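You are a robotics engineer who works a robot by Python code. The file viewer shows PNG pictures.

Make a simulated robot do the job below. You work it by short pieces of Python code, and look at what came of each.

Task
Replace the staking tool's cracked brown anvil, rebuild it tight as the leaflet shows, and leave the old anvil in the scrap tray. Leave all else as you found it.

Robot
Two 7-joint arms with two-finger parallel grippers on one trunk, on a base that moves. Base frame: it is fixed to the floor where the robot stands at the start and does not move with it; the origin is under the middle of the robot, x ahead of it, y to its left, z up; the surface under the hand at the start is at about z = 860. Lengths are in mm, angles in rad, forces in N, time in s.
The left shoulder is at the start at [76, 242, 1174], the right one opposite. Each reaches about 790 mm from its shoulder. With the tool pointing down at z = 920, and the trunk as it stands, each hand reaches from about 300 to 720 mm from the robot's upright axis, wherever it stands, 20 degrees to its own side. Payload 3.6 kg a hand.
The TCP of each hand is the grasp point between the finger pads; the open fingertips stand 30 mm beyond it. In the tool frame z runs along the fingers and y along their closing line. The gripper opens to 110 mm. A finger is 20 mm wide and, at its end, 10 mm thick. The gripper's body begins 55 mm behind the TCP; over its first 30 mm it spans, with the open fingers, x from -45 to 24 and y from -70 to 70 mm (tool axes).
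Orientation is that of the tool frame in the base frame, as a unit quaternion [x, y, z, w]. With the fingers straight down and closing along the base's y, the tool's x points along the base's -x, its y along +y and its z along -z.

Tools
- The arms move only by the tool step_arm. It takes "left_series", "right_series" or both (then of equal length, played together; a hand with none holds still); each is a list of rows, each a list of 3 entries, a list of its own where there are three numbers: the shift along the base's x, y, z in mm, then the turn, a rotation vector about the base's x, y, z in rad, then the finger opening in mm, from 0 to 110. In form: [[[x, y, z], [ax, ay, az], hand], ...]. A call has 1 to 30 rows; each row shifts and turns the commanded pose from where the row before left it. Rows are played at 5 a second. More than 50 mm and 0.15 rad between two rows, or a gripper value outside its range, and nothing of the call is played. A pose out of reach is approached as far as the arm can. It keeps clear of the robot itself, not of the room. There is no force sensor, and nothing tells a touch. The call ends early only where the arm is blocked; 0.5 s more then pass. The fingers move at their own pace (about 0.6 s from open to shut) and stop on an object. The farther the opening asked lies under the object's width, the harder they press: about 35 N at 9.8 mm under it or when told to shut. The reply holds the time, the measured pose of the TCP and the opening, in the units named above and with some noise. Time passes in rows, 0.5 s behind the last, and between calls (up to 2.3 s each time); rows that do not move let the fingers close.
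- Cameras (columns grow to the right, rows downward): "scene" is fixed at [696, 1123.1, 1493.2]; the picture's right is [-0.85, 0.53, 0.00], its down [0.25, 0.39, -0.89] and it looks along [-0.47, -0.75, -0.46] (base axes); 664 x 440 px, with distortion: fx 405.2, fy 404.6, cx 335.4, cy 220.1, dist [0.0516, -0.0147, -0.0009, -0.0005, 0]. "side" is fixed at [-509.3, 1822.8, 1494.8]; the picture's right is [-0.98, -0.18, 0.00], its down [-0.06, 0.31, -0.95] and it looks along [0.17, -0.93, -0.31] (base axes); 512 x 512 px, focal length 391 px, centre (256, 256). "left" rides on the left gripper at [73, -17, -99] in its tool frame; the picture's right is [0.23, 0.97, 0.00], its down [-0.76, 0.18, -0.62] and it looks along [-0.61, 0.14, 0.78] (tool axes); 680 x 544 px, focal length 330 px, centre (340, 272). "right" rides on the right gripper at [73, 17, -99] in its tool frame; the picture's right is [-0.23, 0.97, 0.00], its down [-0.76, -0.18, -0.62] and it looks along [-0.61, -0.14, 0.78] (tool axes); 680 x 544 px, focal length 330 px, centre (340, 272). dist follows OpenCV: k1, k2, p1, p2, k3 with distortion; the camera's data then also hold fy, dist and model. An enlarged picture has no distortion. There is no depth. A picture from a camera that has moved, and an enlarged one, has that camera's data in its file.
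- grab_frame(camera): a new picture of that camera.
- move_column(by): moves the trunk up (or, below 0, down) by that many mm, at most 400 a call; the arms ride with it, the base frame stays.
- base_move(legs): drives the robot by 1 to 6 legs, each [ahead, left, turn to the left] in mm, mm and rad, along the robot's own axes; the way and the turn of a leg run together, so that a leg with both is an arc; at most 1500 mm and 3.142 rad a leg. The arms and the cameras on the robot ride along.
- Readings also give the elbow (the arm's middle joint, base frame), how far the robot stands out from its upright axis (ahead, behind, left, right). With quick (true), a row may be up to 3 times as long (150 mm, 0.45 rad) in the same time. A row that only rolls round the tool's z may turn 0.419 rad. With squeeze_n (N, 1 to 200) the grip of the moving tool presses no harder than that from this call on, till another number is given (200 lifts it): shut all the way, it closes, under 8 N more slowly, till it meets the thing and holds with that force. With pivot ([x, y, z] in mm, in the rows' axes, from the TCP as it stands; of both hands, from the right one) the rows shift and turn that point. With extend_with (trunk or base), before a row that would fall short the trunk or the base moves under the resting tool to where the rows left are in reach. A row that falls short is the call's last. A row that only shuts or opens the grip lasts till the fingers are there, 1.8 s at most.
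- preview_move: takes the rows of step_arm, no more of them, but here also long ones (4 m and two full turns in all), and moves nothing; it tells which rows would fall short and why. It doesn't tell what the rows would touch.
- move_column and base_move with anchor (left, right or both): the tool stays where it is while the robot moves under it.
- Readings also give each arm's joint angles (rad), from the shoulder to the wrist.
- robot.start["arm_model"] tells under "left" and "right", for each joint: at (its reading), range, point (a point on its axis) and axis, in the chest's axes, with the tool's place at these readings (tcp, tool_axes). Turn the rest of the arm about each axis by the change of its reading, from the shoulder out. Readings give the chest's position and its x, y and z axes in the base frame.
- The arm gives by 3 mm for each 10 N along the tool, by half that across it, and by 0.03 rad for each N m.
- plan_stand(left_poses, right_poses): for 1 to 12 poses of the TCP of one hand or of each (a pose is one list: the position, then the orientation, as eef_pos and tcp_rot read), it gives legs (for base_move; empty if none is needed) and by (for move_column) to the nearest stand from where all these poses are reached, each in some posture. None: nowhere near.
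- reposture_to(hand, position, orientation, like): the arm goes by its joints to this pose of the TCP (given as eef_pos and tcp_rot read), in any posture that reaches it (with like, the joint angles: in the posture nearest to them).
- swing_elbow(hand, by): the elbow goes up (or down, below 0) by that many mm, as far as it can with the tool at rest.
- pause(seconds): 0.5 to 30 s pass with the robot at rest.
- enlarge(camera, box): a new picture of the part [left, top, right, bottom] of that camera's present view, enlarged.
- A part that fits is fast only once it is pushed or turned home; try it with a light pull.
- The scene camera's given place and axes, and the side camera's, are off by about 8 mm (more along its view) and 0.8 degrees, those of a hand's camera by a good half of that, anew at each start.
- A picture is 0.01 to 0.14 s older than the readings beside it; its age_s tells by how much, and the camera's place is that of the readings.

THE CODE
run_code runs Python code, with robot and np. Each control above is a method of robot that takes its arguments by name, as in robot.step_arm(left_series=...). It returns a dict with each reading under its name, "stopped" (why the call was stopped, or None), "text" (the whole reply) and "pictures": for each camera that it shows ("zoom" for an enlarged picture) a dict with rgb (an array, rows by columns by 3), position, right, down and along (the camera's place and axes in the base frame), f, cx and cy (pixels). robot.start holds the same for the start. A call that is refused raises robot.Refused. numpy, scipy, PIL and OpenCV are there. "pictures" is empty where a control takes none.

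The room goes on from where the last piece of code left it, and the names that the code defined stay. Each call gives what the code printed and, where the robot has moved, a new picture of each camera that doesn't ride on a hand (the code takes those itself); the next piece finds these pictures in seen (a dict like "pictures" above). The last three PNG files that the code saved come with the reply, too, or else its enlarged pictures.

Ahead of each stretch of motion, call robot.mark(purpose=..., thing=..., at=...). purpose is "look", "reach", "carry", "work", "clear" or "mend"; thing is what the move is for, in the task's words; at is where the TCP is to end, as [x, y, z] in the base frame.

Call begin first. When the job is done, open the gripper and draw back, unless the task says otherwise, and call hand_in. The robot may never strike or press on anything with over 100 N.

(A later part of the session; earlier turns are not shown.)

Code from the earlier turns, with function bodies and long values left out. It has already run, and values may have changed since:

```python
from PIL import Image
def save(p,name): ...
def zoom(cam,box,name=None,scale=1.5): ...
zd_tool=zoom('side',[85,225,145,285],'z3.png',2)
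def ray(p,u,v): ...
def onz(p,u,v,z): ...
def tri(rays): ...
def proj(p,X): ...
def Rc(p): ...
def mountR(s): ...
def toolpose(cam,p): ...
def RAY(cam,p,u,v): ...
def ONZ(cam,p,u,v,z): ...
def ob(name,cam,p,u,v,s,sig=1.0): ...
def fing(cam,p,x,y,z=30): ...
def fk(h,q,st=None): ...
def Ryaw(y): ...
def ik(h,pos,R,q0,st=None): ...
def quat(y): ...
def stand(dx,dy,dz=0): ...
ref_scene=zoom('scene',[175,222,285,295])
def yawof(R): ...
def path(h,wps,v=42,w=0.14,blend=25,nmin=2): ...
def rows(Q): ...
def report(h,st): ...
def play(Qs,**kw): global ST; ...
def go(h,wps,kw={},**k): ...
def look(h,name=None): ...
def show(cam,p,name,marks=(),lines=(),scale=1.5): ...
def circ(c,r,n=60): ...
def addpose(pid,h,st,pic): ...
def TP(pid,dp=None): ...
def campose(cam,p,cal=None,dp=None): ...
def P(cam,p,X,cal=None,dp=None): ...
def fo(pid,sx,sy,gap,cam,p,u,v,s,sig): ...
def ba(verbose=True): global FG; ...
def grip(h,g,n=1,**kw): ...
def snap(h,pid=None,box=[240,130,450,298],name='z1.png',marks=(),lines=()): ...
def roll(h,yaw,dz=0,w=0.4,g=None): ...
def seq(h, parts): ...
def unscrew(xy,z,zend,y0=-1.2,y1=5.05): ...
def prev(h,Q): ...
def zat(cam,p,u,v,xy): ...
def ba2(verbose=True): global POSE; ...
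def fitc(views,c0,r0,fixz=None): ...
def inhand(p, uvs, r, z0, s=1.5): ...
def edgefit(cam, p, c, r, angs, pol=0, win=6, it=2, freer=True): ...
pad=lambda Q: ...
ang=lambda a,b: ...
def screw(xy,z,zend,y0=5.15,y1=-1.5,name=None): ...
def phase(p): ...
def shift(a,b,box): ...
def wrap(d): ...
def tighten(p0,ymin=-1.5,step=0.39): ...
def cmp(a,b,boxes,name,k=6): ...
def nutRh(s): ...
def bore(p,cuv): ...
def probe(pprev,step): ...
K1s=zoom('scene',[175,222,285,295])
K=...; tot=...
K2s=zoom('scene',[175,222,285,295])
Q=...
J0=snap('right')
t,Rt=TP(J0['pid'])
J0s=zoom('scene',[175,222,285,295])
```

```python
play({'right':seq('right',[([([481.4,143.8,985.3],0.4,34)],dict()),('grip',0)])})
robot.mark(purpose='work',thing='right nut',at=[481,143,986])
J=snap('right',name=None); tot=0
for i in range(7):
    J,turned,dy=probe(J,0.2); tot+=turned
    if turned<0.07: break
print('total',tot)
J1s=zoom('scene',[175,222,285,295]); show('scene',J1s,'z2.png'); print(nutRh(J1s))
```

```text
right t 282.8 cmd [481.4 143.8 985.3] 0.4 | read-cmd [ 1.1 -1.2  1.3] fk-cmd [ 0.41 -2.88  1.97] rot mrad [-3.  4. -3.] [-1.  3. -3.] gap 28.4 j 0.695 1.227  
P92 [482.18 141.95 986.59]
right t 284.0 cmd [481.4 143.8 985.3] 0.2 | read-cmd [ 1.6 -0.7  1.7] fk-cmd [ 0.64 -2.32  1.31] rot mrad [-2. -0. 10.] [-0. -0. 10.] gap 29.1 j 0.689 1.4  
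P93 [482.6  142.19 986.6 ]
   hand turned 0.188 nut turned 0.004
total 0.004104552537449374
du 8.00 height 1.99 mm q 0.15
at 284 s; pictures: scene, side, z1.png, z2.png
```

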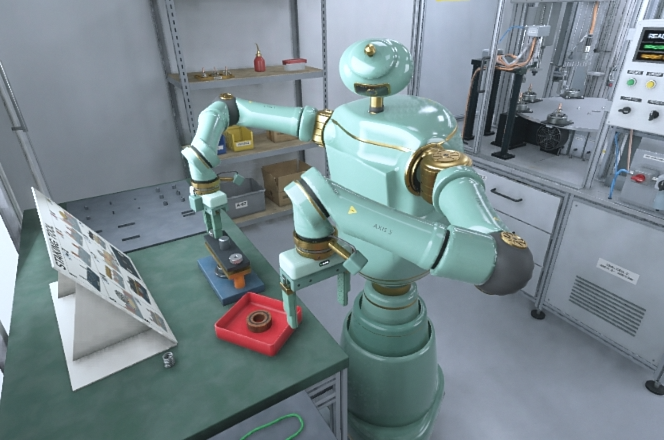

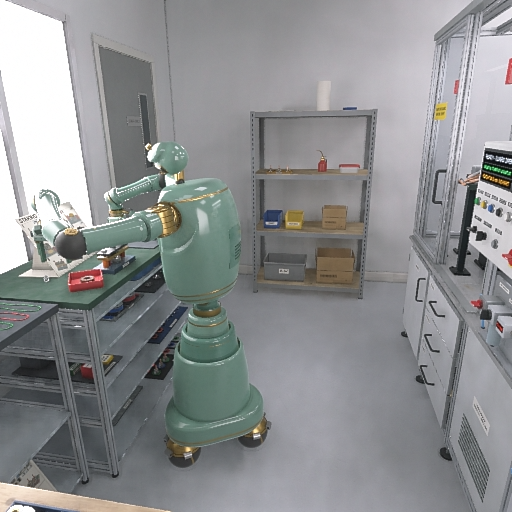

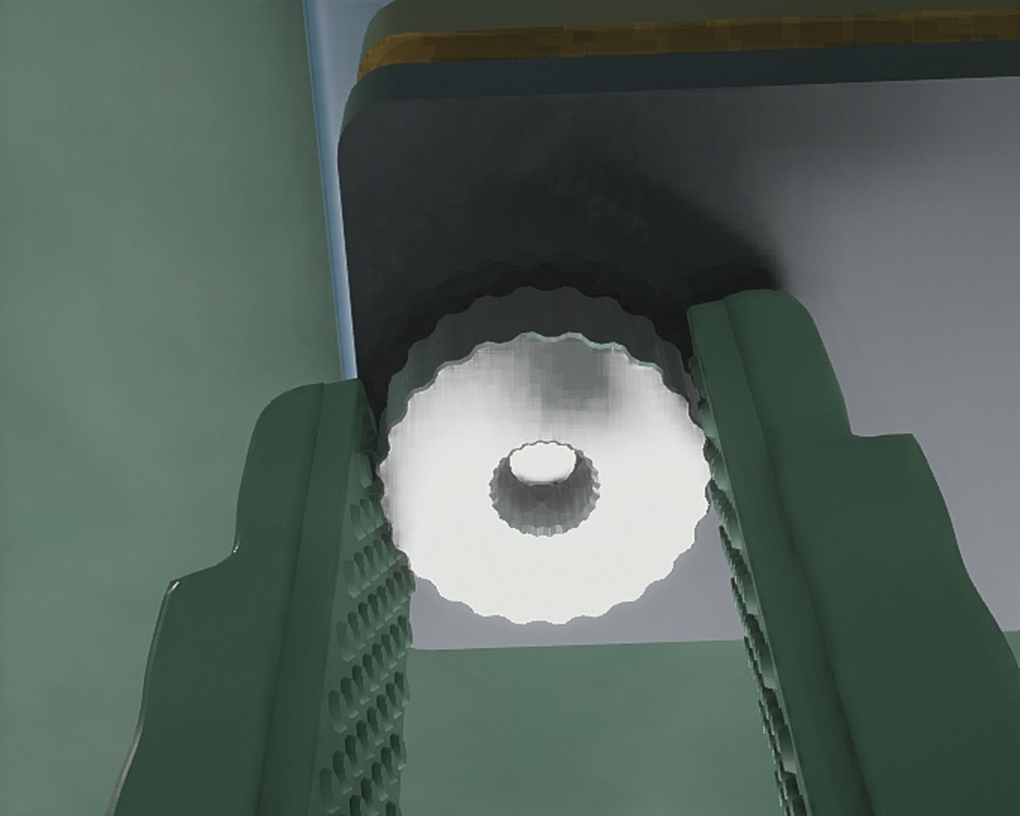

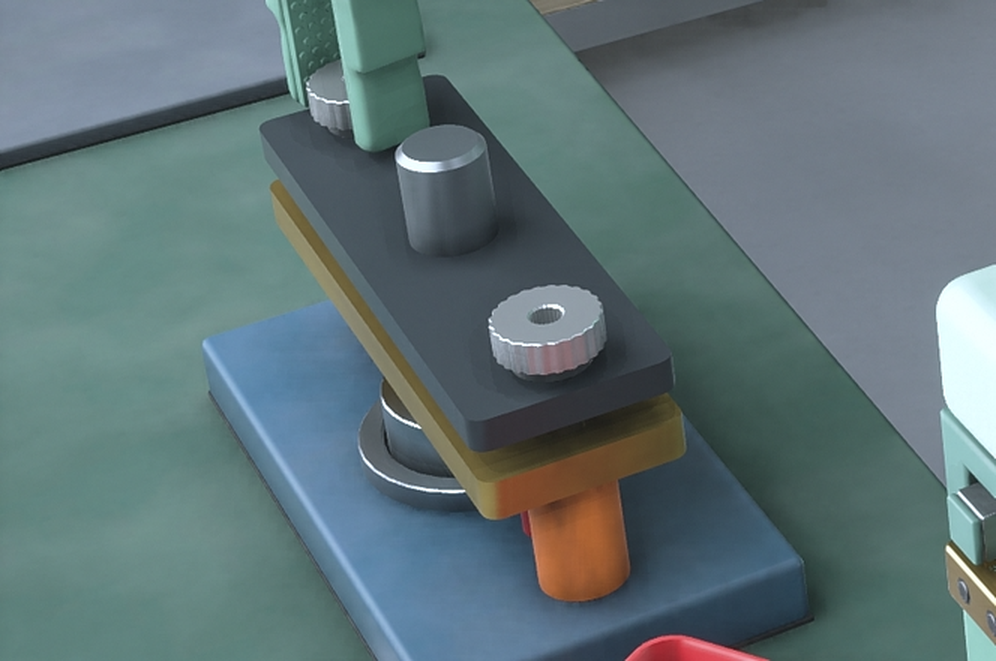

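```python
robot.mark(purpose='clear',thing='staking tool',at=[380,60,1080])
Q=seq('right',[('grip',46),([([481.4,143.8,1040],0.2,55),([380,60,1080],0.1,110)],dict(blend=25,v=38))])
if prev('right',Q): play({'right':Q})
F1=zoom('scene',[175,222,285,295]); F2=zoom('side',[85,225,145,285])
print(nutRh(F1))
for nm,bx in (('nutL',(347,198,382,222)),('knob',(255,78,335,172)),('guide corner',(305,315,345,350)),('base',(505,360,548,425))): print(nm,shift(ref_scene,F1,bx))
Image.fromarray(np.hstack([ref_scene['rgb'],F1['rgb']])).save('z1.png')
Image.fromarray(np.hstack([zd_tool['rgb'],F2['rgb']])).resize((1536,768),Image.LANCZOS).save('z2.png')
F3=zoom('scene',[20,165,320,400],'z3.png',1.5)
```

```text
preview 8 rows: every row is in reach
right t 286.7 cmd [ 380.   60. 1080.] 0.1 | read-cmd [ 2.3 -2.7  1.8] fk-cmd [ 1.27 -3.71  2.1 ] rot mrad [ 0. -2. -2.] [-2. -2. -2.] gap 109.8 j 1.079 1.604  
du 0.25 height -0.13 mm q 0.98
nutL [-0.11  0.21]
knob [ 0.37 -0.11]
guide corner [ 0.64 -0.09]
base [-0.23  0.05]
at 287 s; pictures: scene, side, z1.png, z2.png, z3.png
```

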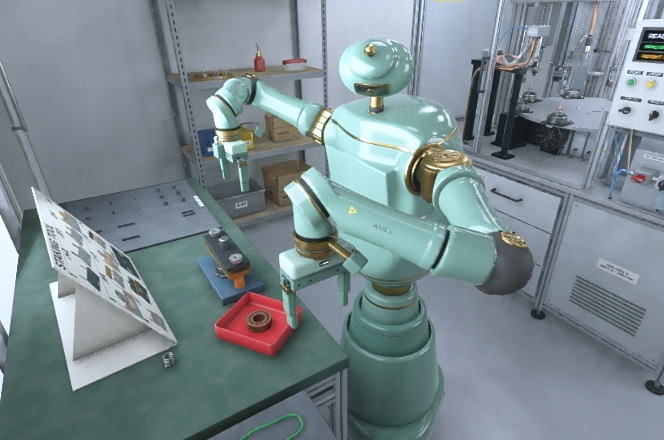

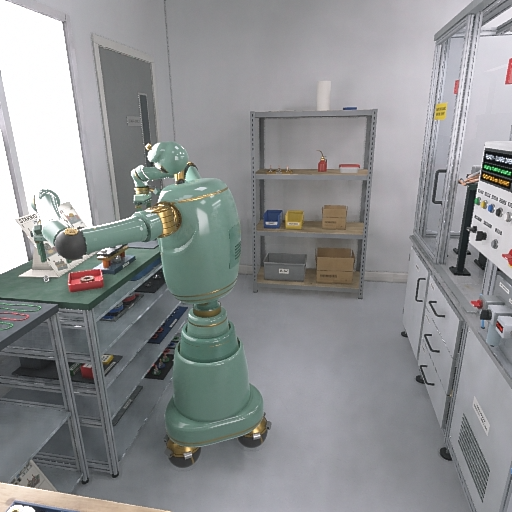

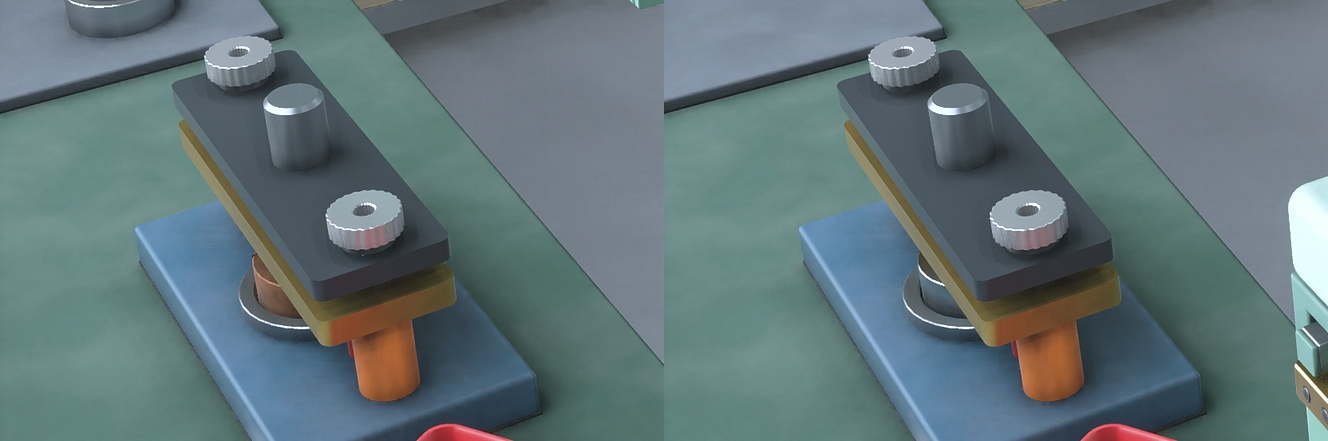

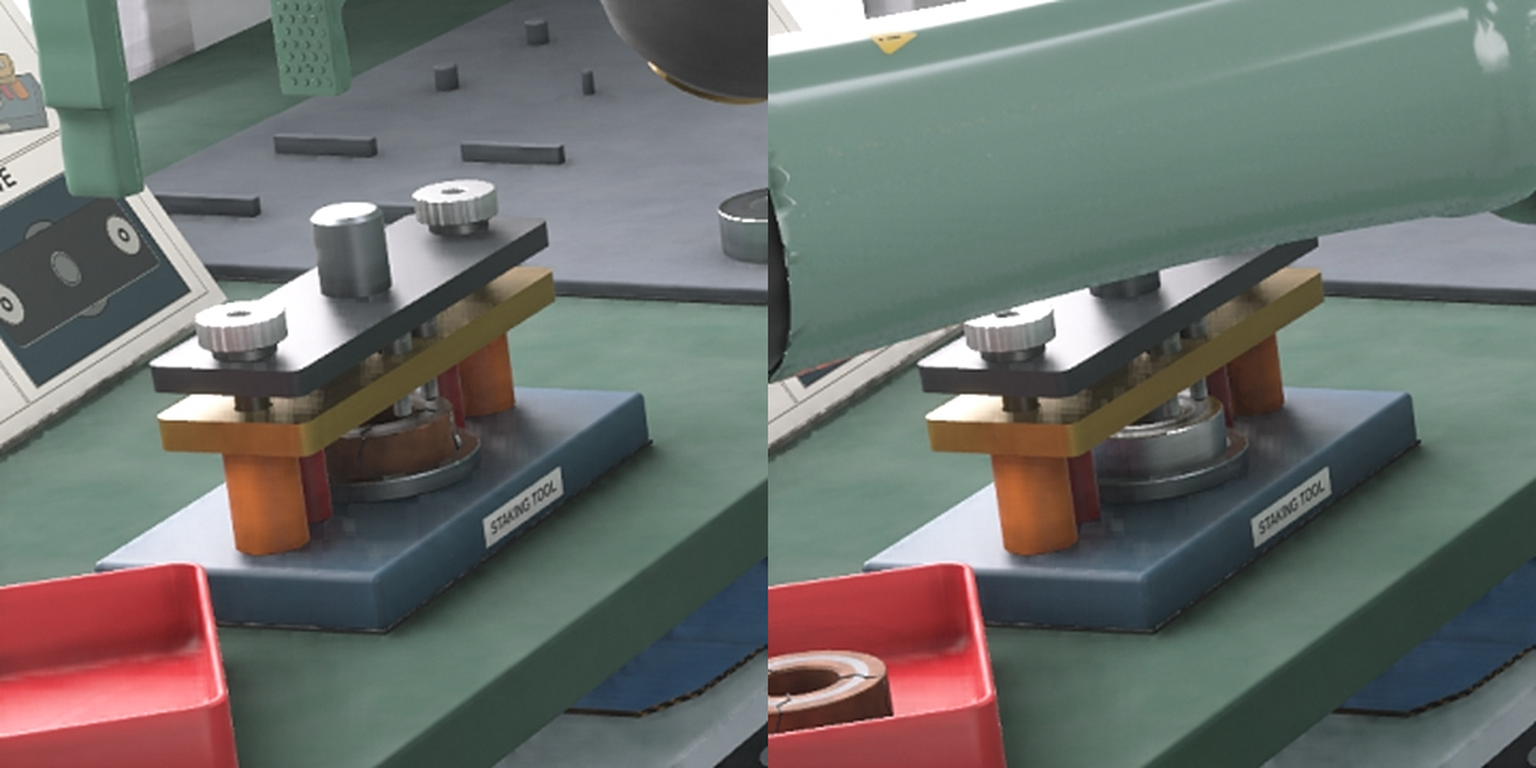

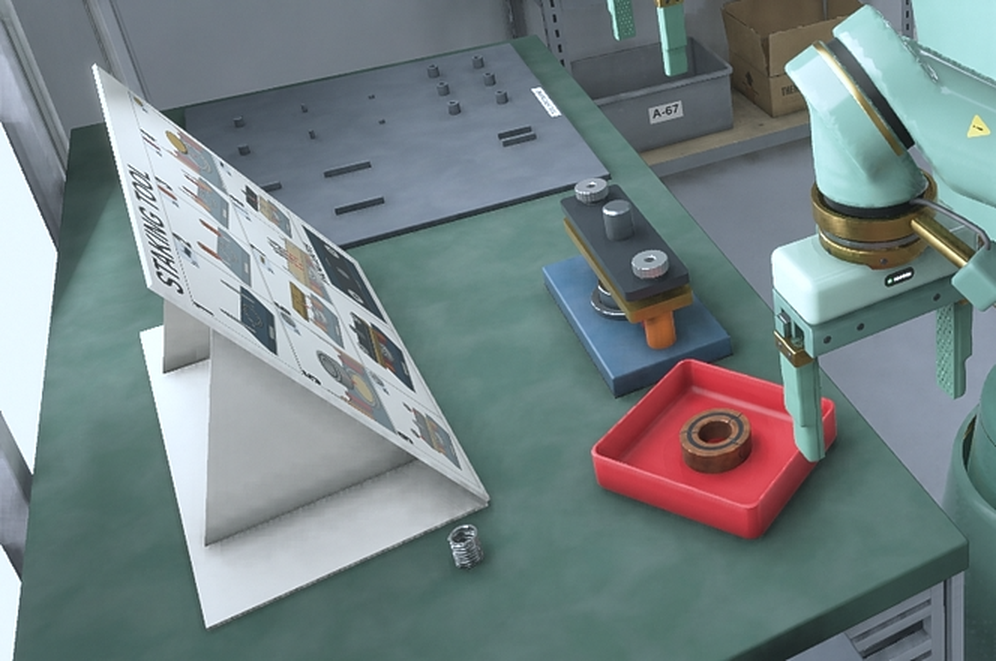

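Request:
hand_in()

```text
Handed in.
```

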